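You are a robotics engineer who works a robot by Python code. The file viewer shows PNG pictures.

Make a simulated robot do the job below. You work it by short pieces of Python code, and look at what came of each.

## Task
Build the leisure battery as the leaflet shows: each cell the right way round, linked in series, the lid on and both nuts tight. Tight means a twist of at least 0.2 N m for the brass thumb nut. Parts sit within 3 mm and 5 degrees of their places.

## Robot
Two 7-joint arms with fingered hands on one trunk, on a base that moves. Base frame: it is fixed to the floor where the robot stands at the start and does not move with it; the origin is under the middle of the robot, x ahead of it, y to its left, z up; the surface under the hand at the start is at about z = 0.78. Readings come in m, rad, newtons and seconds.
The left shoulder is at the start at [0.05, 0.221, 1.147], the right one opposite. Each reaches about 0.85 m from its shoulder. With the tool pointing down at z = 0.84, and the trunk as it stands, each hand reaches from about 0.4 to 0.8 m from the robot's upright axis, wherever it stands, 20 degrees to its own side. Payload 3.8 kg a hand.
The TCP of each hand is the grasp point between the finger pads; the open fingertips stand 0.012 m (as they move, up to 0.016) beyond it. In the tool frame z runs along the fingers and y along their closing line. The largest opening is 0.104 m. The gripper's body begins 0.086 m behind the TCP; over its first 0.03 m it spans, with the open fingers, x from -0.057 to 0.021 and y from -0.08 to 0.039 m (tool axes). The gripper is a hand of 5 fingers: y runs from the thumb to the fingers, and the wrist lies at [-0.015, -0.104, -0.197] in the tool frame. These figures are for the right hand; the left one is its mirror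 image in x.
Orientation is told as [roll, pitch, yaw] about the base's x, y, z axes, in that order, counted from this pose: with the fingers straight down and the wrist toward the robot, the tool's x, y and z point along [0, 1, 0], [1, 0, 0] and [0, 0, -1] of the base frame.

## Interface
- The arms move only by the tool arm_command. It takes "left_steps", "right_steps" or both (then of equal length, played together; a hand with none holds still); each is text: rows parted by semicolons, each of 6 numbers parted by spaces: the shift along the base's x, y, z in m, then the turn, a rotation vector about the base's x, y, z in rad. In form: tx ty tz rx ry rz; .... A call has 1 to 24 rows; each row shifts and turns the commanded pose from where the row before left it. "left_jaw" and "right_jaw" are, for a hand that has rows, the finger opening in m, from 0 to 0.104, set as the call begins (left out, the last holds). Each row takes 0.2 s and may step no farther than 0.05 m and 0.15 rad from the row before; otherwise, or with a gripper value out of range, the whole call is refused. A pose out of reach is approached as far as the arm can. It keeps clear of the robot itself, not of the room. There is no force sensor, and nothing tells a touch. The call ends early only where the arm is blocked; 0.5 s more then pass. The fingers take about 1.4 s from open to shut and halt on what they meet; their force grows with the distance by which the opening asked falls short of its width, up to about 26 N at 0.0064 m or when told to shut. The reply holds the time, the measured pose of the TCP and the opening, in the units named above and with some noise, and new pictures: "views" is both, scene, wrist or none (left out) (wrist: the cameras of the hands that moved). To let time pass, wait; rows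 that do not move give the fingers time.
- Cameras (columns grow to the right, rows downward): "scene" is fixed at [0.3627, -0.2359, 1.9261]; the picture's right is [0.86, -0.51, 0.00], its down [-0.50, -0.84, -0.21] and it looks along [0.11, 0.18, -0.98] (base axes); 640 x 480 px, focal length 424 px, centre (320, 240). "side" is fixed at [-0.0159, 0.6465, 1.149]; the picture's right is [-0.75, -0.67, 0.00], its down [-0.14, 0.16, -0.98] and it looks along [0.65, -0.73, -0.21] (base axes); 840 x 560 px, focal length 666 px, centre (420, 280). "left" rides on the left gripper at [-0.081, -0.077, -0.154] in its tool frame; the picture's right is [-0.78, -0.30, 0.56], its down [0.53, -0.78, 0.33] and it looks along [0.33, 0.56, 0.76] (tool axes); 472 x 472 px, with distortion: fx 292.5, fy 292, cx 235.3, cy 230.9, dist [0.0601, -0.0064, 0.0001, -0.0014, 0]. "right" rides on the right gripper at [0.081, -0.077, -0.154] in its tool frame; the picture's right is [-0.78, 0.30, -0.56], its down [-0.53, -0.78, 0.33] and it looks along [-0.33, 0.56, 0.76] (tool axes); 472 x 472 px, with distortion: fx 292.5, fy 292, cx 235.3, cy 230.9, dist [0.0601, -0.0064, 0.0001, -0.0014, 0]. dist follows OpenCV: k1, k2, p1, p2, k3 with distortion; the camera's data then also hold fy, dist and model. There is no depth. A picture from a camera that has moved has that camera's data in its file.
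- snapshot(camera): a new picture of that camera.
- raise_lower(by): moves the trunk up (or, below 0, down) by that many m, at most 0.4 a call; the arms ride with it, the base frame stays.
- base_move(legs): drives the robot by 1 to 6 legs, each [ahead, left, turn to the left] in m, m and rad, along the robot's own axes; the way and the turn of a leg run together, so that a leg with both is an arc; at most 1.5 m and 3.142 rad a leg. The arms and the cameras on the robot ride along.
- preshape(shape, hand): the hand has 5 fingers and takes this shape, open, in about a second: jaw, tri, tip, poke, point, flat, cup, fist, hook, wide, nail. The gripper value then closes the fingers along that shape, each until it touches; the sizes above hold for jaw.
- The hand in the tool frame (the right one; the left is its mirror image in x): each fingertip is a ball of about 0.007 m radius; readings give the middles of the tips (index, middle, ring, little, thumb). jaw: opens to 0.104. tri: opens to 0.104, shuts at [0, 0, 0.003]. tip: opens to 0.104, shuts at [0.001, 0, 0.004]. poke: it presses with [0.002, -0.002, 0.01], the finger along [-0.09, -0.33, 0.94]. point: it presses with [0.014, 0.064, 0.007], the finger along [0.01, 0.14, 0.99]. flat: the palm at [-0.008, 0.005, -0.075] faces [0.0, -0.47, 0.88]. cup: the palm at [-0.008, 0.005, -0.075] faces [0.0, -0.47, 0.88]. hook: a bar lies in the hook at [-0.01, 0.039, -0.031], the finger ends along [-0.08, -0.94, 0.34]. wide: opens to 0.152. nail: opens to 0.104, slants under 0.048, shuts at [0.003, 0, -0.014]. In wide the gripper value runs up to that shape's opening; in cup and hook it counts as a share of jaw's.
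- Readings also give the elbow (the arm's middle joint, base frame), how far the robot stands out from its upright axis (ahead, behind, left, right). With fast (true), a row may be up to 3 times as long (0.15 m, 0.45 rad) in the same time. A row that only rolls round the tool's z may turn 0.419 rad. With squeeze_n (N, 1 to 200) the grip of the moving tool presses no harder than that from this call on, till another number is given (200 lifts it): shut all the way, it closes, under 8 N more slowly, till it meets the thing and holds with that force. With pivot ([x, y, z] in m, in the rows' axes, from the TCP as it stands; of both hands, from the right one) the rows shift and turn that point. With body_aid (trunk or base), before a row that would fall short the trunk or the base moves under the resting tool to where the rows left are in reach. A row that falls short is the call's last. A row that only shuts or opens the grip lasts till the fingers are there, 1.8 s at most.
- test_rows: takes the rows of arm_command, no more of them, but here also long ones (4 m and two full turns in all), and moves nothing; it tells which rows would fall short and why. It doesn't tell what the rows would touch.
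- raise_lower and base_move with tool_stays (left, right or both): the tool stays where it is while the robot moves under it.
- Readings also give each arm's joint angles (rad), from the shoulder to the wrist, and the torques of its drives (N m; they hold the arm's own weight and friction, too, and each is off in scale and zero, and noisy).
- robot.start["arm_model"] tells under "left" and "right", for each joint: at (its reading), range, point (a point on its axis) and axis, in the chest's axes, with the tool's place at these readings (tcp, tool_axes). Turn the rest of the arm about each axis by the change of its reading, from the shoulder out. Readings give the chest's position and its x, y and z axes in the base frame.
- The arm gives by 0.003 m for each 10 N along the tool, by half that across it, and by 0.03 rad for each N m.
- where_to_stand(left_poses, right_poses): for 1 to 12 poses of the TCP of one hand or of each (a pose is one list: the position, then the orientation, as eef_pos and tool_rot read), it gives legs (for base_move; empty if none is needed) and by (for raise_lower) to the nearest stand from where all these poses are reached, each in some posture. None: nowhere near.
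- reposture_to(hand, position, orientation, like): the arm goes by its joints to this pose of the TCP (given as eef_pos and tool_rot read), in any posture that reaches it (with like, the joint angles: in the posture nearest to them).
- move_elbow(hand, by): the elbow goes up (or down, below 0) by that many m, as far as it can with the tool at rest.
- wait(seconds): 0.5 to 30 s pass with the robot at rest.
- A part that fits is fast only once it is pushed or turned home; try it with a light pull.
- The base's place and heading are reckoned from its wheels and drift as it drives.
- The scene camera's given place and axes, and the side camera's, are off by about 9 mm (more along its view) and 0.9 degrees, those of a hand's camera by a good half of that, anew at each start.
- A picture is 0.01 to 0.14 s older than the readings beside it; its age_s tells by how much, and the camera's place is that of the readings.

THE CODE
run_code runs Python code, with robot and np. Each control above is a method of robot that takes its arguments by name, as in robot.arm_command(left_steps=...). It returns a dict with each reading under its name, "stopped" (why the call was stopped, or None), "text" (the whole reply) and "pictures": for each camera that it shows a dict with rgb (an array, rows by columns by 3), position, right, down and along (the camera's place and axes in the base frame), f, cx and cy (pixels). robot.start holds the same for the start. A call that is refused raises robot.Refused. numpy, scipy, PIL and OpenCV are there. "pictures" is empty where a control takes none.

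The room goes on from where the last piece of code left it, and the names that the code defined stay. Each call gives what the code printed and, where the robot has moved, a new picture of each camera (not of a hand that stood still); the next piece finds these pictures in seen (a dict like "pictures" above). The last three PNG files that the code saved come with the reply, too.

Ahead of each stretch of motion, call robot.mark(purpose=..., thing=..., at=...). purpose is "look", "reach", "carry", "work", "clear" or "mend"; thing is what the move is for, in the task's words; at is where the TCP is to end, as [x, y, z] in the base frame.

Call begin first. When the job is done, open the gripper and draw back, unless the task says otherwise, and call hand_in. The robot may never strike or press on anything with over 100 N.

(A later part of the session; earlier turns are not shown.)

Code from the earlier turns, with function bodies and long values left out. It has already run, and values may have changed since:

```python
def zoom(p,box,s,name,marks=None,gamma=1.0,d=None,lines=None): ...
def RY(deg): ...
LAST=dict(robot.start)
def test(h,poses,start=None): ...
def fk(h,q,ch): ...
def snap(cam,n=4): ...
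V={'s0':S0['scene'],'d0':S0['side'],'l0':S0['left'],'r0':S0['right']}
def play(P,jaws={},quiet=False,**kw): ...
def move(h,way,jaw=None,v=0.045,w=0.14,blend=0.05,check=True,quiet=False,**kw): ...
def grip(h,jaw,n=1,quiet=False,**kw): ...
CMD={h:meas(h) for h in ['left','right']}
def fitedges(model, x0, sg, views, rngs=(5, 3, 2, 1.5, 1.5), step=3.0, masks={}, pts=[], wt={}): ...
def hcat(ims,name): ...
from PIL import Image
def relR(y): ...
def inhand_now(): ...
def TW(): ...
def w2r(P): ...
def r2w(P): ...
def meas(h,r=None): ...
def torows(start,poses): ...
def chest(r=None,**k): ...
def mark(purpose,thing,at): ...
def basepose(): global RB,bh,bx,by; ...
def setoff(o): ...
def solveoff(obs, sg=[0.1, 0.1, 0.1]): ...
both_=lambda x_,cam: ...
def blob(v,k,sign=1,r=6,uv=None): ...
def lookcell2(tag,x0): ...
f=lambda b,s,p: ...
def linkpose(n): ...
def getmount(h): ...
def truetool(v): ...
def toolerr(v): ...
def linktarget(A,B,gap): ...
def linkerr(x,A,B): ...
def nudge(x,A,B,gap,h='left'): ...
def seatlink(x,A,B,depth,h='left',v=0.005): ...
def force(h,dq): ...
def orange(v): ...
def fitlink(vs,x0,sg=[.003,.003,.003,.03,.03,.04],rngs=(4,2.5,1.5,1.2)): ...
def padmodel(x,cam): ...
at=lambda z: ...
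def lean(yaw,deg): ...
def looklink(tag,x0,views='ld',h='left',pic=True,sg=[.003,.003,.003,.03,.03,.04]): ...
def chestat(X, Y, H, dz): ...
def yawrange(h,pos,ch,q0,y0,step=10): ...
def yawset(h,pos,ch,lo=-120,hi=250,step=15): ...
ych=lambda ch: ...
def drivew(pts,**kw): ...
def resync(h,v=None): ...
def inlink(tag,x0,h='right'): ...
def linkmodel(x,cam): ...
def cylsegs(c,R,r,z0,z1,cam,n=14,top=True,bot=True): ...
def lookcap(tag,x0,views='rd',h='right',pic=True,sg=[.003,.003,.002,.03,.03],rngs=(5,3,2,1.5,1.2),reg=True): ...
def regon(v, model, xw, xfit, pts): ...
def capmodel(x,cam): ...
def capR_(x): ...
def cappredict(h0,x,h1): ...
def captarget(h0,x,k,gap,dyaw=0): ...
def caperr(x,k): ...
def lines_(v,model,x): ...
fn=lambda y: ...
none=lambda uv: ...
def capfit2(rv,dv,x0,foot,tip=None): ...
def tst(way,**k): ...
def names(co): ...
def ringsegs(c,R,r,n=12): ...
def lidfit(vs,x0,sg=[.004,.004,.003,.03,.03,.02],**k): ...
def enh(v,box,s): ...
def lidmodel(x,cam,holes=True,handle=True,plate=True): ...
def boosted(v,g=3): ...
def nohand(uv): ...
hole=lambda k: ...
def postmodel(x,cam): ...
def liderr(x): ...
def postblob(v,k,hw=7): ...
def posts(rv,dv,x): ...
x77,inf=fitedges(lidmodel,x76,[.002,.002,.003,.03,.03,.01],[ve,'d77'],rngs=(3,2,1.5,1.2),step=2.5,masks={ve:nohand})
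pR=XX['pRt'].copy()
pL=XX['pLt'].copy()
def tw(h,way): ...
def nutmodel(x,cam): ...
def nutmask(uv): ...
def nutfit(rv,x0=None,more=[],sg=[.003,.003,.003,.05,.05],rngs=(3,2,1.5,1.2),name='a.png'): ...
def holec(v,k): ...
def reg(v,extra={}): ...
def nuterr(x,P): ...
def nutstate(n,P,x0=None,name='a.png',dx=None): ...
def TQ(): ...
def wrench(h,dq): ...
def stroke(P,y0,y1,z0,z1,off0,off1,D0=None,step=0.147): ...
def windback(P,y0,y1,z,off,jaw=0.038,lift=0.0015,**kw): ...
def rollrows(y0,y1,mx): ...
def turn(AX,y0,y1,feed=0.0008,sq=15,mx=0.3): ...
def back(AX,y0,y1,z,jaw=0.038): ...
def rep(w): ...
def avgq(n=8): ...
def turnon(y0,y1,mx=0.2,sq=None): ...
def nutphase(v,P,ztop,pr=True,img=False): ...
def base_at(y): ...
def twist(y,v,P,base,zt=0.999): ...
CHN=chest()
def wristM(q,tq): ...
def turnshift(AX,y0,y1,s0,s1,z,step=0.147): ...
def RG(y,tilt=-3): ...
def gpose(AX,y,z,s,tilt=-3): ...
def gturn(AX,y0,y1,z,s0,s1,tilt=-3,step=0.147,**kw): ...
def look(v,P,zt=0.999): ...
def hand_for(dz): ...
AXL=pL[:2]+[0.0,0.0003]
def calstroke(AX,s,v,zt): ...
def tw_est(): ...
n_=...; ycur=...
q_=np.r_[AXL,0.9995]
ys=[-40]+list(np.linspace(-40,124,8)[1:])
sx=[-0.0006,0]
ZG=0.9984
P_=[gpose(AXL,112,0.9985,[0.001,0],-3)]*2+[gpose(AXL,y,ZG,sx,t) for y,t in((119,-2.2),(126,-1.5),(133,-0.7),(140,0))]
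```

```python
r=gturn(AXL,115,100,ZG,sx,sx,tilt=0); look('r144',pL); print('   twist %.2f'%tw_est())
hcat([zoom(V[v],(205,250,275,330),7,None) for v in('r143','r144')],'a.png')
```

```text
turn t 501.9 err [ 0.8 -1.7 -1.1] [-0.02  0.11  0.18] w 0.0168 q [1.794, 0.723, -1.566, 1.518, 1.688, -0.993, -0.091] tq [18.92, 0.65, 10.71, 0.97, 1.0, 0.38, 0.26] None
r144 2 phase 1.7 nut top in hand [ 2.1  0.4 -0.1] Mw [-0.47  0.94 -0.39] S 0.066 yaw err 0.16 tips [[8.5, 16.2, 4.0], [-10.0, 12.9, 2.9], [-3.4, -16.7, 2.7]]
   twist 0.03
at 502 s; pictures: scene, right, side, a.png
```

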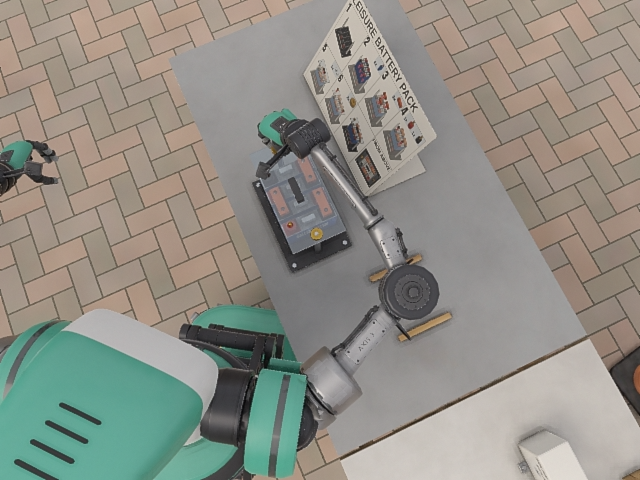

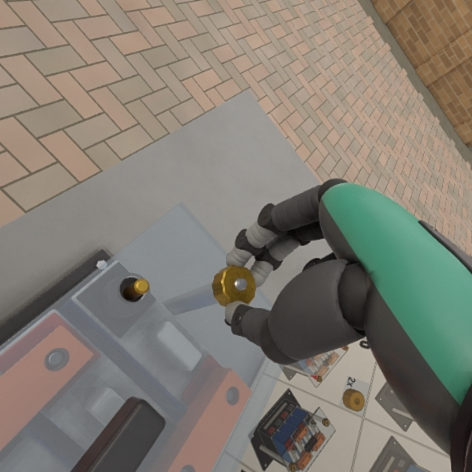

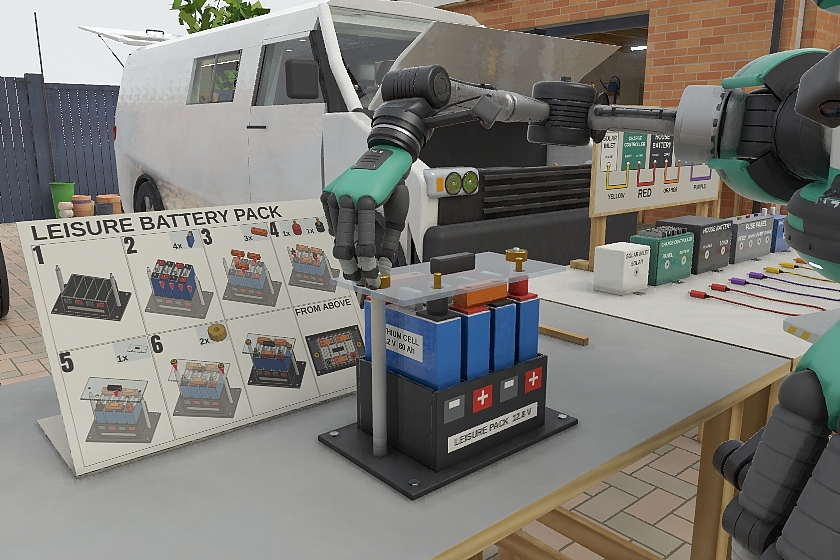

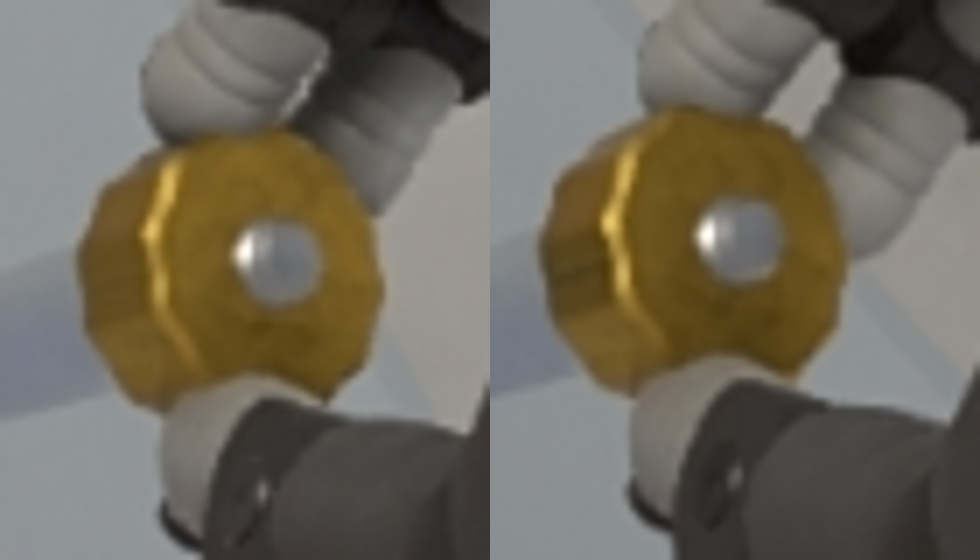

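```python
def Jt(q):
    x,Q,pts,axs=fk('right',q,CHN); x=x+Q@[0,0,0.004]; return np.cross(axs,x-pts)@Q,axs@Q
pairs={'cal':([1.933,0.729,-1.736,1.571,1.695,-0.91,0.076],np.array([18.03,-0.33,9.97,1.18,1.27,0.15,0.26])-[20.11,2.84,10.41,-2.55,-1.24,0.89,0.06]),
'T6':([1.977,1.503,-1.676,2.309,1.751,-1.033,-0.08],np.array([9.47,3.61,9.54,-4.61,-3.22,-0.77,-0.19])-[8.82,-2.3,8.13,-0.5,0.3,0.58,0.14]),
'T7':([1.864,1.548,-1.587,2.349,1.667,-0.965,0.009],np.array([7.9,6.12,7.67,-4.41,-2.75,-1.66,-0.22])-[8.68,-0.65,8.26,-0.59,0.28,0.53,0.13]),
'T4':([1.927,1.501,-1.609,2.449,1.332,-1.143,0.67],np.array([7.54,-5.68,7.93,4.11,3.19,2.4,0.68])-[8.7,-1.8,7.9,-0.6,-0.3,0.4,0.14]),
'r111':([1.869,1.532,-1.597,2.285,1.824,-0.993,-0.244],np.array([9.69,0.73,9.54,-3.21,-2.05,1.78,0.12])-[9.0,-1.5,8.3,-0.5,0.4,0.55,0.14]),
'lid':([1.48,0.667,-1.052,1.358,1.983,-1.817,-1.339],np.array([15.33,2.2,6.97,2.57,1.0,-0.15,0.11])-[19.05,2.1,9.14,2.19,1.66,-0.03,0.13])}
for k_,(q_,d_) in pairs.items():
    Jv,Jw=Jt(q_); F4=np.linalg.lstsq(Jv[:4],d_[:4],rcond=None)[0]; F6=np.linalg.lstsq(Jv[:6],d_[:6],rcond=None)[0]
    print(k_,'F(1-4)',F4.round(1),'F(1-6)',F6.round(1),'\n  obs ',d_.round(2),'\n  pred',(Jv@F4).round(2),'\n  pred',(Jv@F6).round(2),' J7',Jv[6].round(4),Jw[6].round(2))
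```

```text
cal F(1-4) [ 8.2 -2.1  1.8] F(1-6) [ 9.  -3.6  1.2] 
  obs  [-2.08 -3.17 -0.44  3.73  2.51 -0.74  0.2 ] 
  pred [-2.05 -3.19 -0.48  3.73  1.64 -0.47  0.27] 
  pred [-2.01 -3.15 -0.46  4.09  1.82 -0.7   0.28]  J7 [ 0.0377  0.012  -0.009 ] [0.  0.6 0.8]
T6 F(1-4) [ -8.7 -18.9  -5.9] F(1-6) [-11.4 -13.2  -3.4] 
  obs  [ 0.65  5.91  1.41 -4.11 -3.52 -1.35 -0.33] 
  pred [ 1.19  5.88  0.87 -4.11 -1.93 -3.05 -0.5 ] 
  pred [ 1.19  5.18  0.91 -5.01 -2.5  -2.12 -0.56]  J7 [ 0.0377  0.012  -0.009 ] [0.  0.6 0.8]
T7 F(1-4) [ -9.1 -20.7  -2.9] F(1-6) [-11.  -15.6  -0.7] 
  obs  [-0.78  6.77 -0.59 -3.82 -3.03 -2.19 -0.35] 
  pred [-0.63  6.77 -0.74 -3.82 -1.78 -3.88 -0.56] 
  pred [-0.55  6.06 -0.64 -4.56 -2.21 -3.09 -0.6 ]  J7 [ 0.0377  0.012  -0.009 ] [0.  0.6 0.8]
T4 F(1-4) [13.2 -0.1 -0.1] F(1-6) [13.9 -1.4 -0.7] 
  obs  [-1.16 -3.88  0.03  4.71  3.49  2.    0.54] 
  pred [-0.66 -3.91 -0.47  4.71  2.31  1.82  0.5 ] 
  pred [-0.67 -4.   -0.46  5.17  2.56  1.79  0.51]  J7 [ 0.0377  0.012  -0.009 ] [0.  0.6 0.8]
r111 F(1-4) [-5.8 -4.2 -2. ] F(1-6) [-8.4  0.1  0.2] 
  obs  [ 0.69  2.23  1.24 -2.71 -2.45  1.23 -0.02] 
  pred [ 0.99  2.22  0.94 -2.71 -1.26 -0.32 -0.25] 
  pred [ 1.02  1.6   0.98 -3.45 -1.71  0.47 -0.32]  J7 [ 0.0377  0.012  -0.009 ] [0.  0.6 0.8]
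lid F(1-4) [4.3 2.  6.2] F(1-6) [1.4 1.1 7.2] 
  obs  [-3.72  0.1  -2.17  0.38 -0.66 -0.12 -0.02] 
  pred [-3.44  0.07 -2.55  0.38 -0.07 -0.91  0.13] 
  pred [-3.44 -0.1  -2.54 -0.04 -0.45 -0.33  0.  ]  J7 [ 0.0377  0.012  -0.009 ] [0.  0.6 0.8]
at 502 s; pictures: none, as the robot has not moved
```

```python
r=gturn(AXL,100,78,ZG,sx,[0.0034,0],tilt=0); look('r145',pL); print('   twist %.2f'%tw_est())
hcat([zoom(V[v],(200,250,275,330),7,None) for v in('r144','r145')],'a.png')
```

```text
turn t 503.0 err [ 4.7 -2.  -1.9] [0.13 0.32 0.12] w 0.0159 q [1.873, 0.73, -1.667, 1.655, 1.395, -0.995, 0.52] tq [17.09, -3.58, 11.14, 2.84, 2.26, 0.66, 0.53] None
r145 4 phase 23.1 nut top in hand [ 0.9 -0.1 -0.3] Mw [ 0.6   2.21 -1.  ] S 0.191 yaw err 0.19 tips [[8.1, 14.6, 2.7], [-10.0, 14.2, 3.0], [-6.4, -15.2, 1.2]]
   twist 0.28
at 503 s; pictures: scene, right, side, a.png
```

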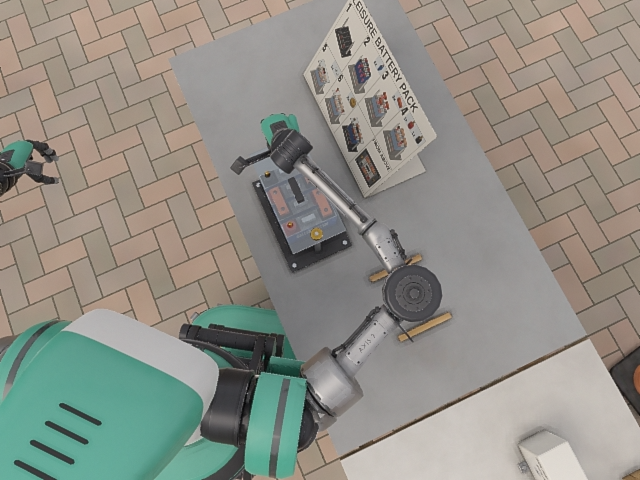

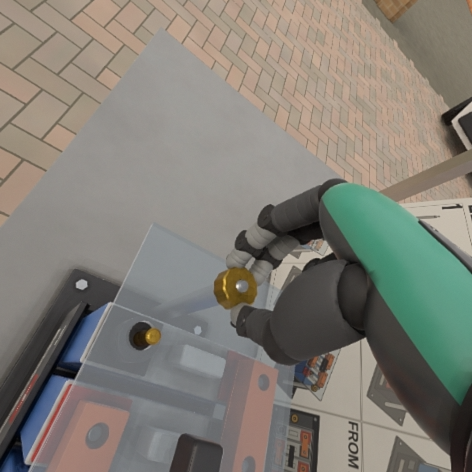

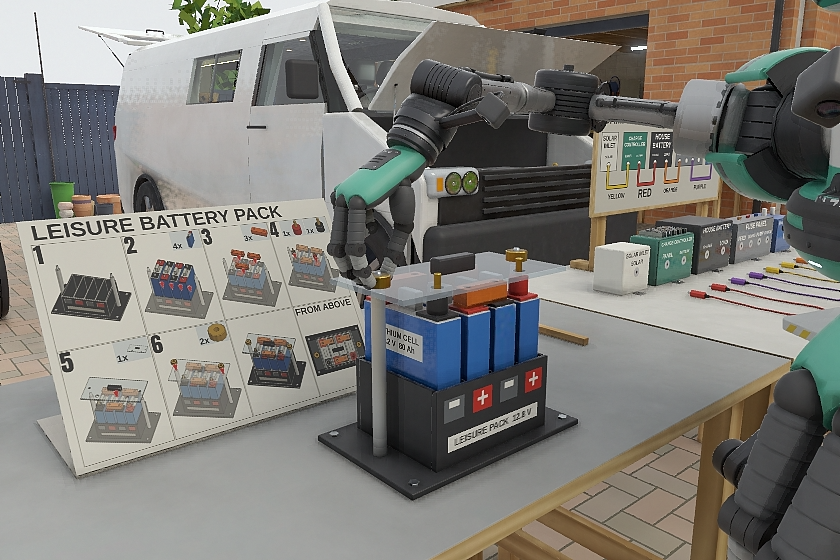

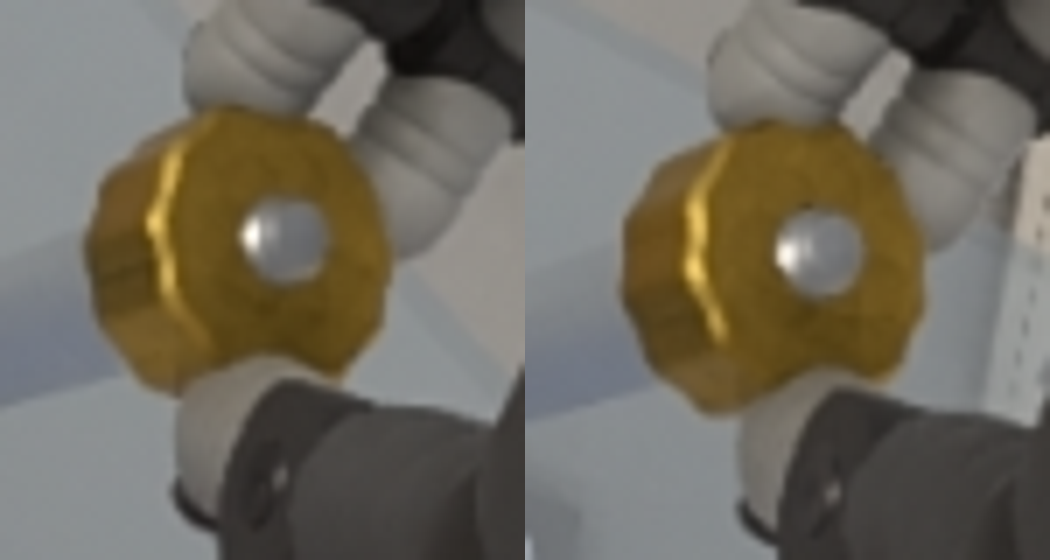

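```python
r=gturn(AXL,78,65,ZG,[0.0034,0],[0.0052,0],tilt=0,step=0.12); look('r146',pL); print('   twist %.2f'%tw_est())
hcat([zoom(V[v],(200,250,275,330),7,None) for v in('r145','r146')],'a.png')
```

```text
turn t 503.9 err [ 9.1 -6.  -0.7] [ 0.03 -0.2  -0.23] w 0.0146 q [1.899, 0.698, -1.693, 1.688, 1.248, -1.091, 0.841] tq [16.84, -9.49, 12.44, 5.02, 3.46, 2.31, 0.73] None
r146 3 phase 22.8 nut top in hand [ 5.1 -1.1 -0.6] Mw [ 1.08  3.69 -1.87] S 0.137 yaw err -0.13 tips [[8.6, 14.7, 3.9], [-10.6, 9.5, 1.4], [-5.8, -15.3, 0.8]]
   twist 0.36
at 504 s; pictures: scene, right, side, a.png
```

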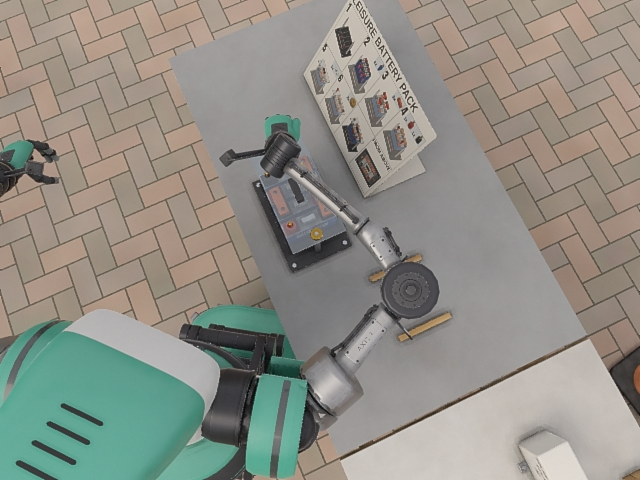

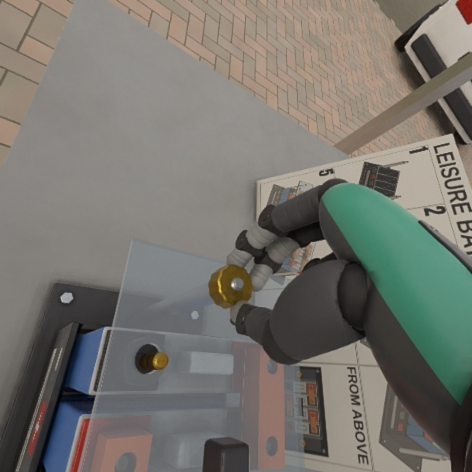

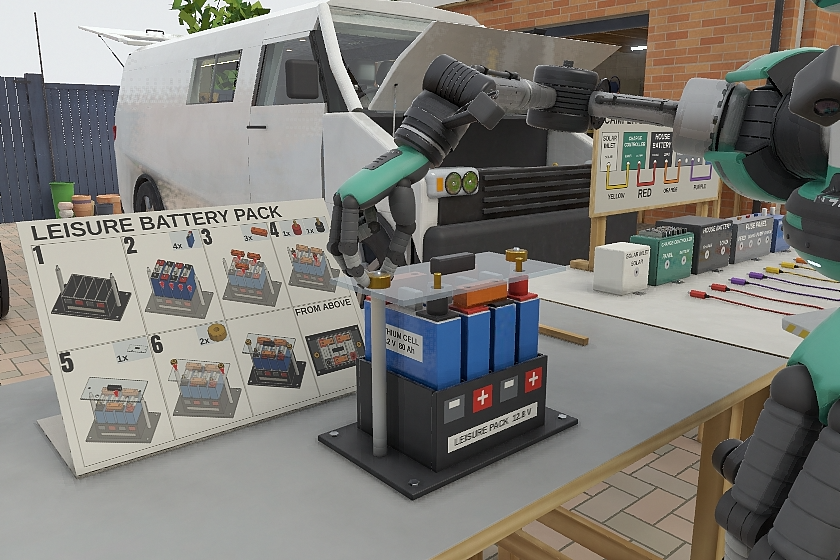

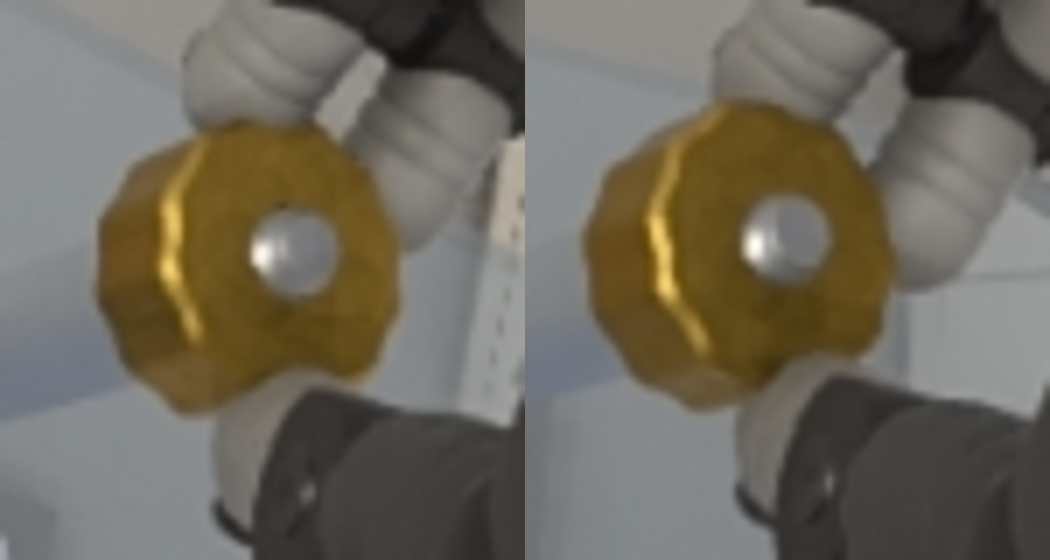

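```python
mark('reach','brass thumb nut',np.r_[AXL,ZG])
P_=[gpose(AXL,65,ZG+0.0005,[-0.002,0],0),gpose(AXL,65,ZG+0.0005,sx,0)]+[gpose(AXL,y,ZG+0.0005,sx,0) for y in (73,94,114)]+[gpose(AXL,122,ZG,sx,0)]
P_=P_[:2]+[(P_[1][0],RY(y)) for y in (73,94,114)]+[P_[-1]]
r=play({'right':P_},{'right':0.04},quiet=True); rep('back'); look('r147',pL)
mark('work','brass thumb nut',np.r_[AXL,ZG])
P_=[CMD['right']]+[gpose(AXL,y,ZG,[s,0],0) for y,s in((114,-0.0006),(106,-0.0006),(98,-0.0003),(90,0.0008),(82,0.002))]
r=play({'right':P_},{'right':0.0},quiet=True); rep('turn'); look('r148',pL); print('   twist %.2f'%tw_est())
hcat([zoom(V[v],(200,250,275,330),7,None) for v in('r147','r148')],'a.png')
```

```text
back t 505.6 err [-1.2 -1.9  0.3] [-0.18 -0.25  0.07] w 0.0392 q [1.742, 0.644, -1.489, 1.323, 1.937, -1.143, -0.637] tq [18.53, 0.46, 9.19, 0.37, 0.77, 0.55, 0.17] None
r147 3 phase 23.5 nut top in hand [-0.3 -0.6  0.2] Mw [-0.9   0.33 -0.04] S 0.068 yaw err 0.31 tips [[9.0, 26.5, 3.9], [-8.5, 27.3, 3.8], [0.4, -27.7, 2.6]]
turn t 507.6 err [-2.5 -1.6 -1. ] [ 0.11 -0.07  0.53] w 0.0165 q [1.892, 0.73, -1.681, 1.646, 1.459, -0.97, 0.421] tq [18.65, 3.61, 9.38, -2.65, -1.5, 0.07, 0.14] None
r148 3 phase 22.3 nut top in hand [-5.2  0.6 -0.2] Mw [-0.85 -1.29  1.15] S 0.433 yaw err 0.49 tips [[9.3, 10.8, 2.9], [-7.5, 17.3, 3.9], [-1.6, -17.6, 2.7]]
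   twist 0.15
at 508 s; pictures: scene, right, left, side, a.png
```

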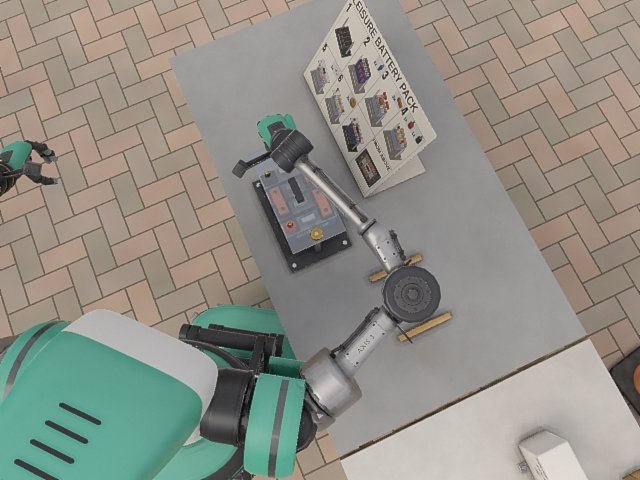

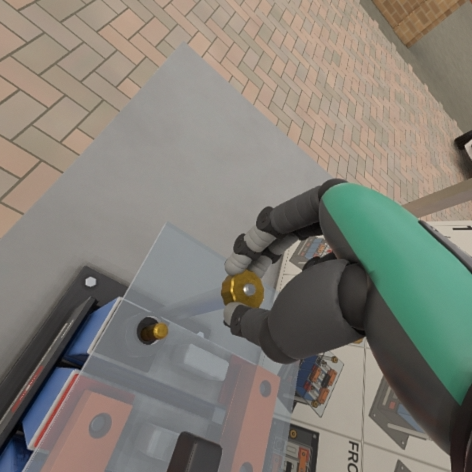

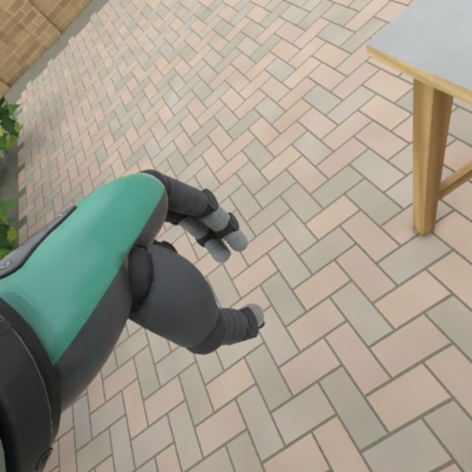

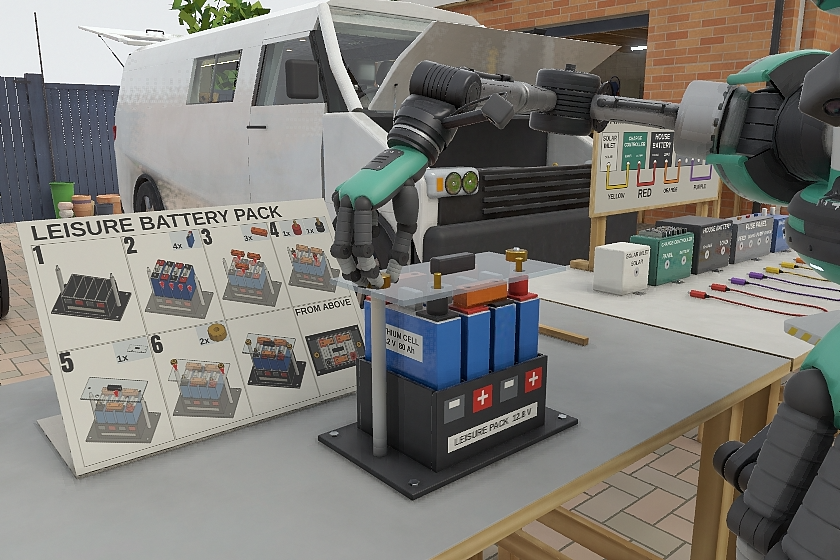

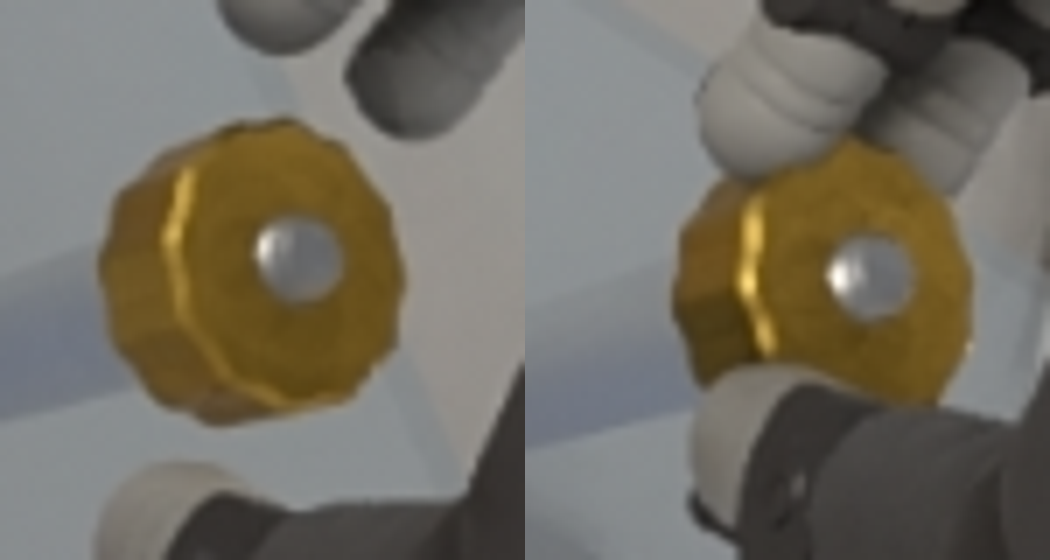

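```python
mark('clear','brass thumb nut',[0.60,-0.22,1.07])
r=play({'right':[gpose(AXL,82,ZG+0.001,[0.002,0],0),gpose(AXL,82,ZG+0.002,[0,0],0)]},{'right':0.042},quiet=True); rep('open')
V['r149']=snap('right',4); reg('r149'); nutphase('r149',pL,0.999)
r=move('right',[([AXL[0],AXL[1],1.07],82),([0.60,-0.22,1.07],80)],jaw=0.06,blend=0.04)
V['r150']=snap('right',6); V['d150']=snap('side',8); V['s150']=snap('scene',8)
zoom(V['d150'],(310,225,590,505),4,'a.png'); zoom(V['s150'],(235,120,375,280),6,'b.png')
```

```text
open t 508.4 err [-1.8 -3.2 -1.2] [-0.15  0.14 -0.27] w 0.0273 q [1.895, 0.731, -1.677, 1.642, 1.461, -0.979, 0.422] tq [17.53, 0.82, 9.9, -0.71, -0.23, 0.58, 0.1] None
r149 reg [ 0.7  0.   0.4  0.8 -1.9  0.4] {'bB': 0.0, 'h1': 0.0, 'h5': 0.0}
r149 hand yaw 81.9 {10: (23.8, 0.12), 11: (31.3, 0.07), 12: (22.8, 0.2), 14: (22.1, 0.11), 16: (9.7, 0.02)} 100
t 511.5 rows 12
right pos [ 0.597  -0.222   1.0701] rpy [ 0.17  0.   79.73] err mm [-3.  -2.   0.1] deg [ 0.03  0.17 -0.27] w 0.0578 
   q [2.096, 1.873, -1.517, 2.037, 1.871, -1.388, -0.311] tq [4.13, -5.18, 8.15, -0.18, 0.47, 0.67, 0.14] elbow [0.4702, -0.5325, 1.1282]
at 511 s; pictures: scene, right, side, a.png, b.png
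```

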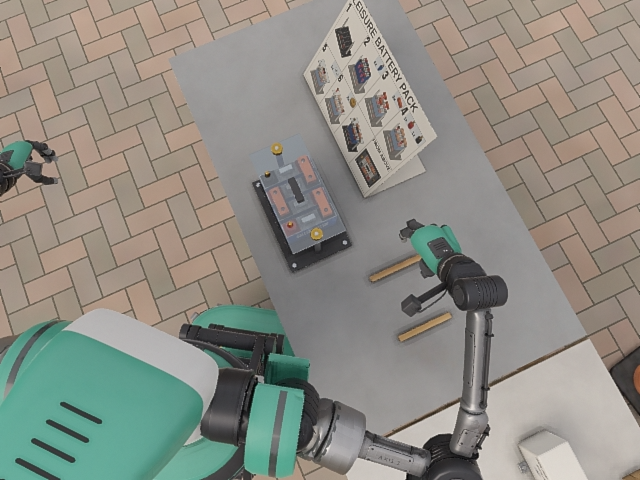

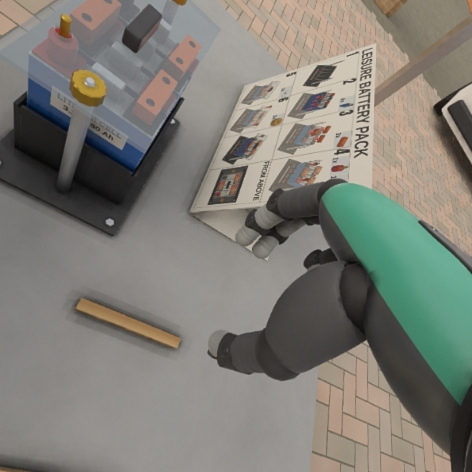

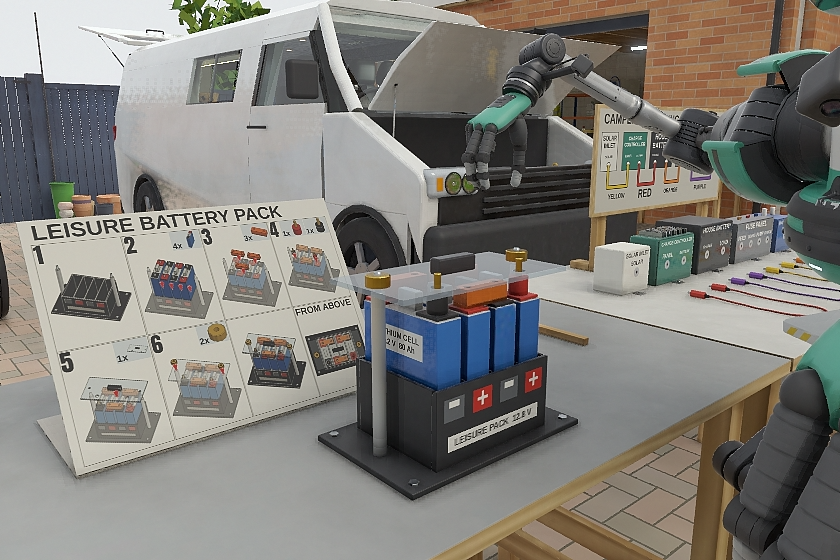

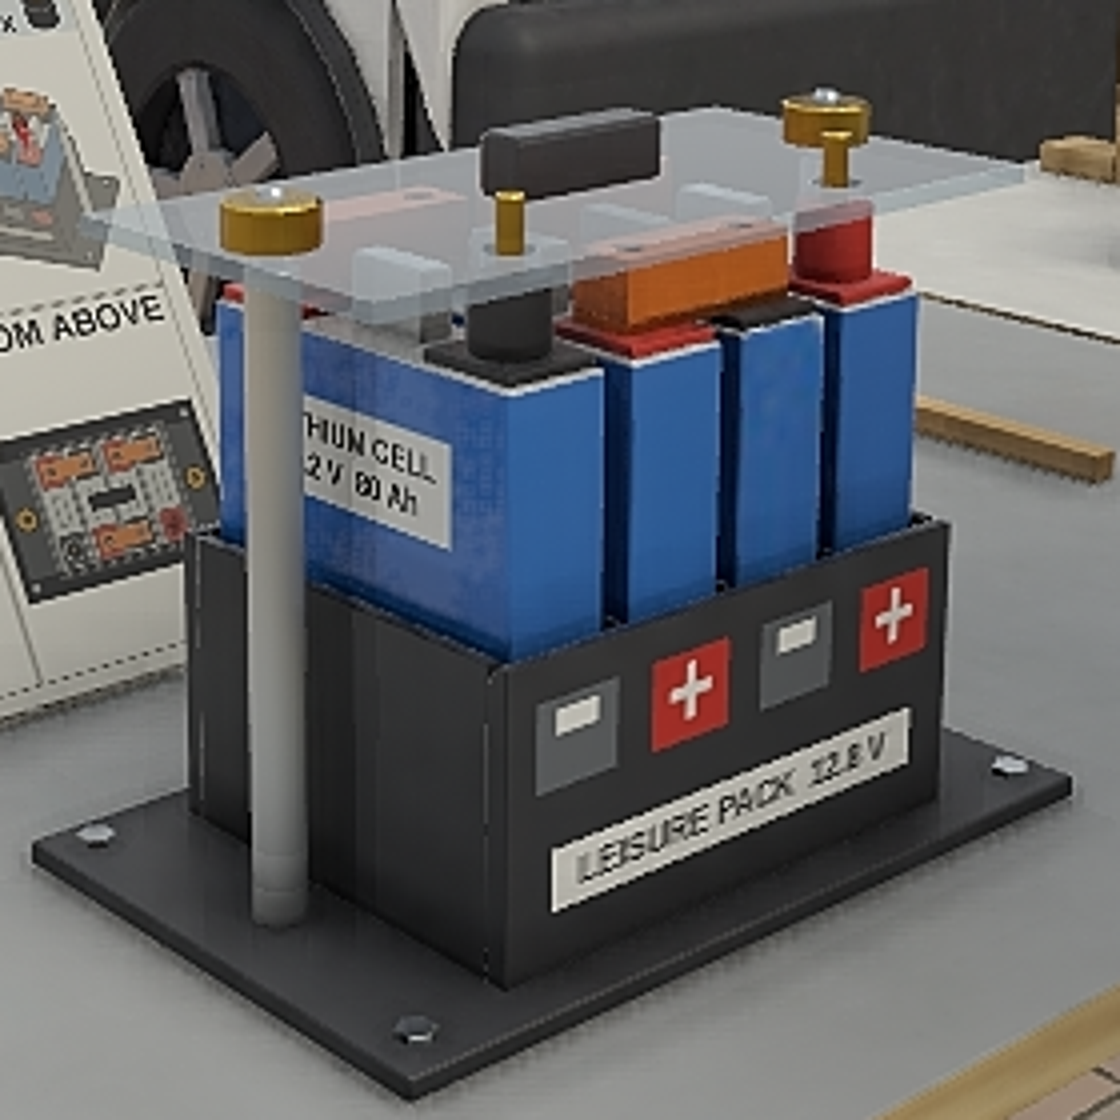

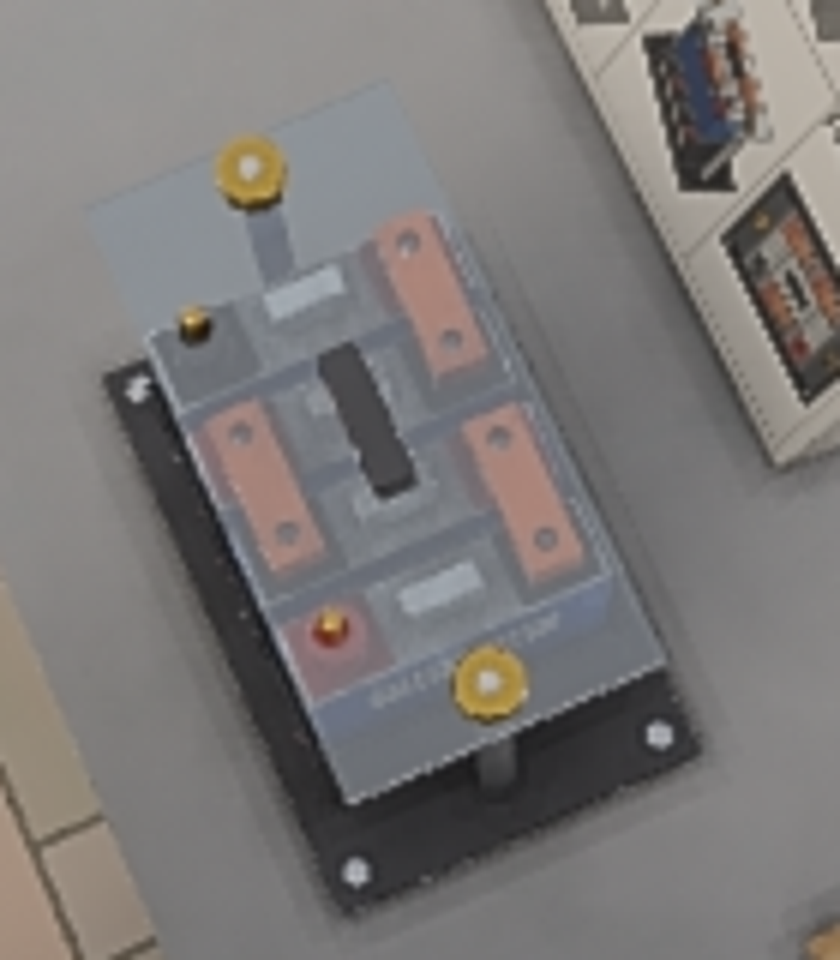

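```python
reg('r150')
xf_,inf=fitedges(lidmodel,x77,[.002,.002,.003,.03,.03,.01],['d150','s150'],rngs=(2,1.5,1.2),step=2.5); print('lid',xf_[:3].round(4),np.degrees(xf_[3:6]).round(2),inf['n']); liderr(xf_)
for P__ in (pL,pR):
    xq,inf=fitedges(nutmodel,np.r_[P__[:2],0.999,0,0],[.001,.001,.002,.01,.01],['d150','s150'],rngs=(2,1.5,1.2),step=1.2); print('nut',xq.round(4),inf['n'])
print('right nut phase',nutphase('r150',pR,0.999,pr=False))
hcat([Image.fromarray(robot.start['pictures']['scene']['rgb']),Image.fromarray(V['s150']['rgb'])],'a.png')
hcat([Image.fromarray(robot.start['pictures']['side']['rgb']),Image.fromarray(V['d150']['rgb'])],'b.png')
print(LAST['left_width'],LAST['right_width'])
```

```text
r150 reg [-0.1 -0.1  0.2 -0.1 -0.2  0.1] {'bD': 0.1, 'h3': 0.0, 'h2': 0.2, 'h1': 0.1, 'h4': 0.1, 'h6': 0.2}
lid [0.4688 0.0457 0.986 ] [-0.02  0.08 -7.11] {'d150': (373, 330, 0.17), 's150': (184, 151, 0.22)}
hole bottom - post top, mm {'pLt': array([  0. ,   0.4, -21.5]), 'pRt': array([ -0.3,   0.5, -21.3])}
nut [ 0.4823  0.1565  0.9994 -0.0001 -0.0818] {'d150': (78, 53, 0.28), 's150': (34, 30, 0.22)}
nut [ 0.4554 -0.066   0.9991 -0.0855 -0.0008] {'d150': (61, 44, 0.22), 's150': (36, 34, 0.21)}
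right nut phase 0.0
0.0381 0.0578
at 511 s; pictures: a.png, b.png
```

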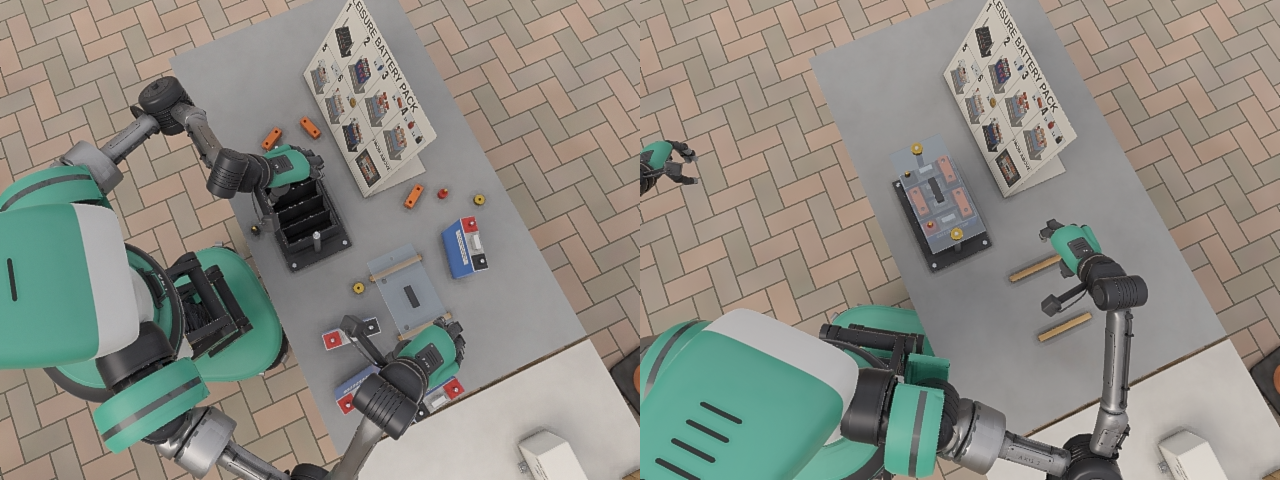

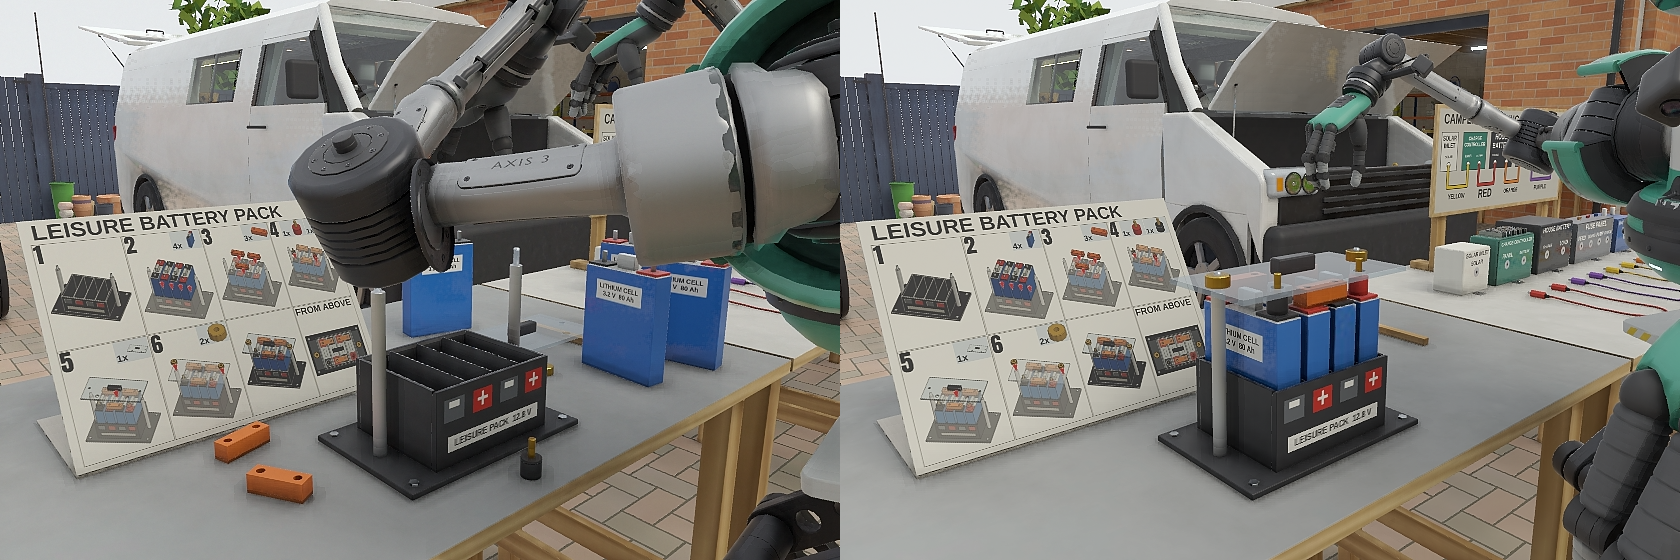

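```python
_nm=nutmask
nutmask=lambda uv:np.ones(len(uv),bool)
nutphase('r150',pR,0.999)
for v_,P__ in (('r150',pR),('r107',pR),('r147',pL)):
    xq,inf=fitedges(nutmodel,np.r_[P__[:2],0.999,0,0],[.001,.001,.001,.02,.02],[v_,'d150'],rngs=(2,1.5,1.2),step=1.2); print(v_,xq[:3].round(4),'tilt',np.degrees(xq[3:]).round(1),inf['n'])
nutmask=_nm
hcat([zoom(V['d150'],(355,260,400,300),14,None),zoom(V['d150'],(495,235,540,275),14,None)],'a.png')
```

```text
r150 hand yaw 79.8 {10: (6.5, 0.03), 11: (6.1, 0.01), 12: (26.0, 0.12), 14: (10.3, 0.03), 16: (12.1, 0.02)} 144
r150 [ 0.4548 -0.0662  0.9991] tilt [ 0.5 -0. ] {'r150': (139, 113, 0.28), 'd150': (54, 38, 0.23)}
r107 [ 0.455  -0.0668  0.9992] tilt [ 1.7 -0.1] {'r107': (161, 149, 0.34), 'd150': (53, 46, 0.17)}
r147 [0.4821 0.1567 0.9985] tilt [ 0.8 -0.7] {'r147': (174, 147, 0.21), 'd150': (64, 51, 0.21)}
at 511 s; pictures: a.png
```

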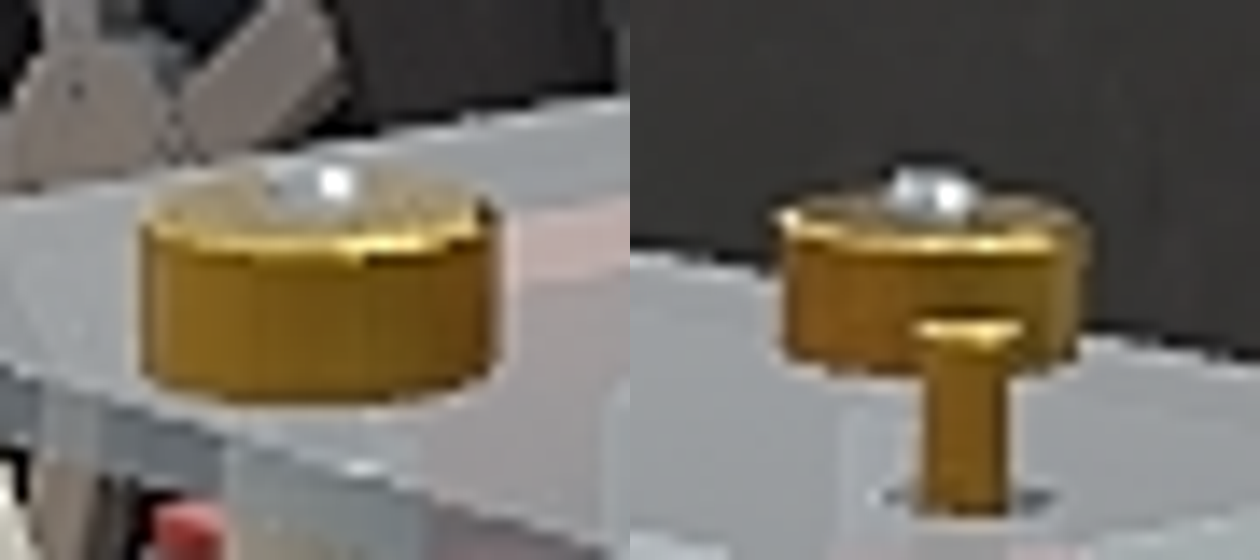

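Request:
hand_in()

```text
Handed in.
```

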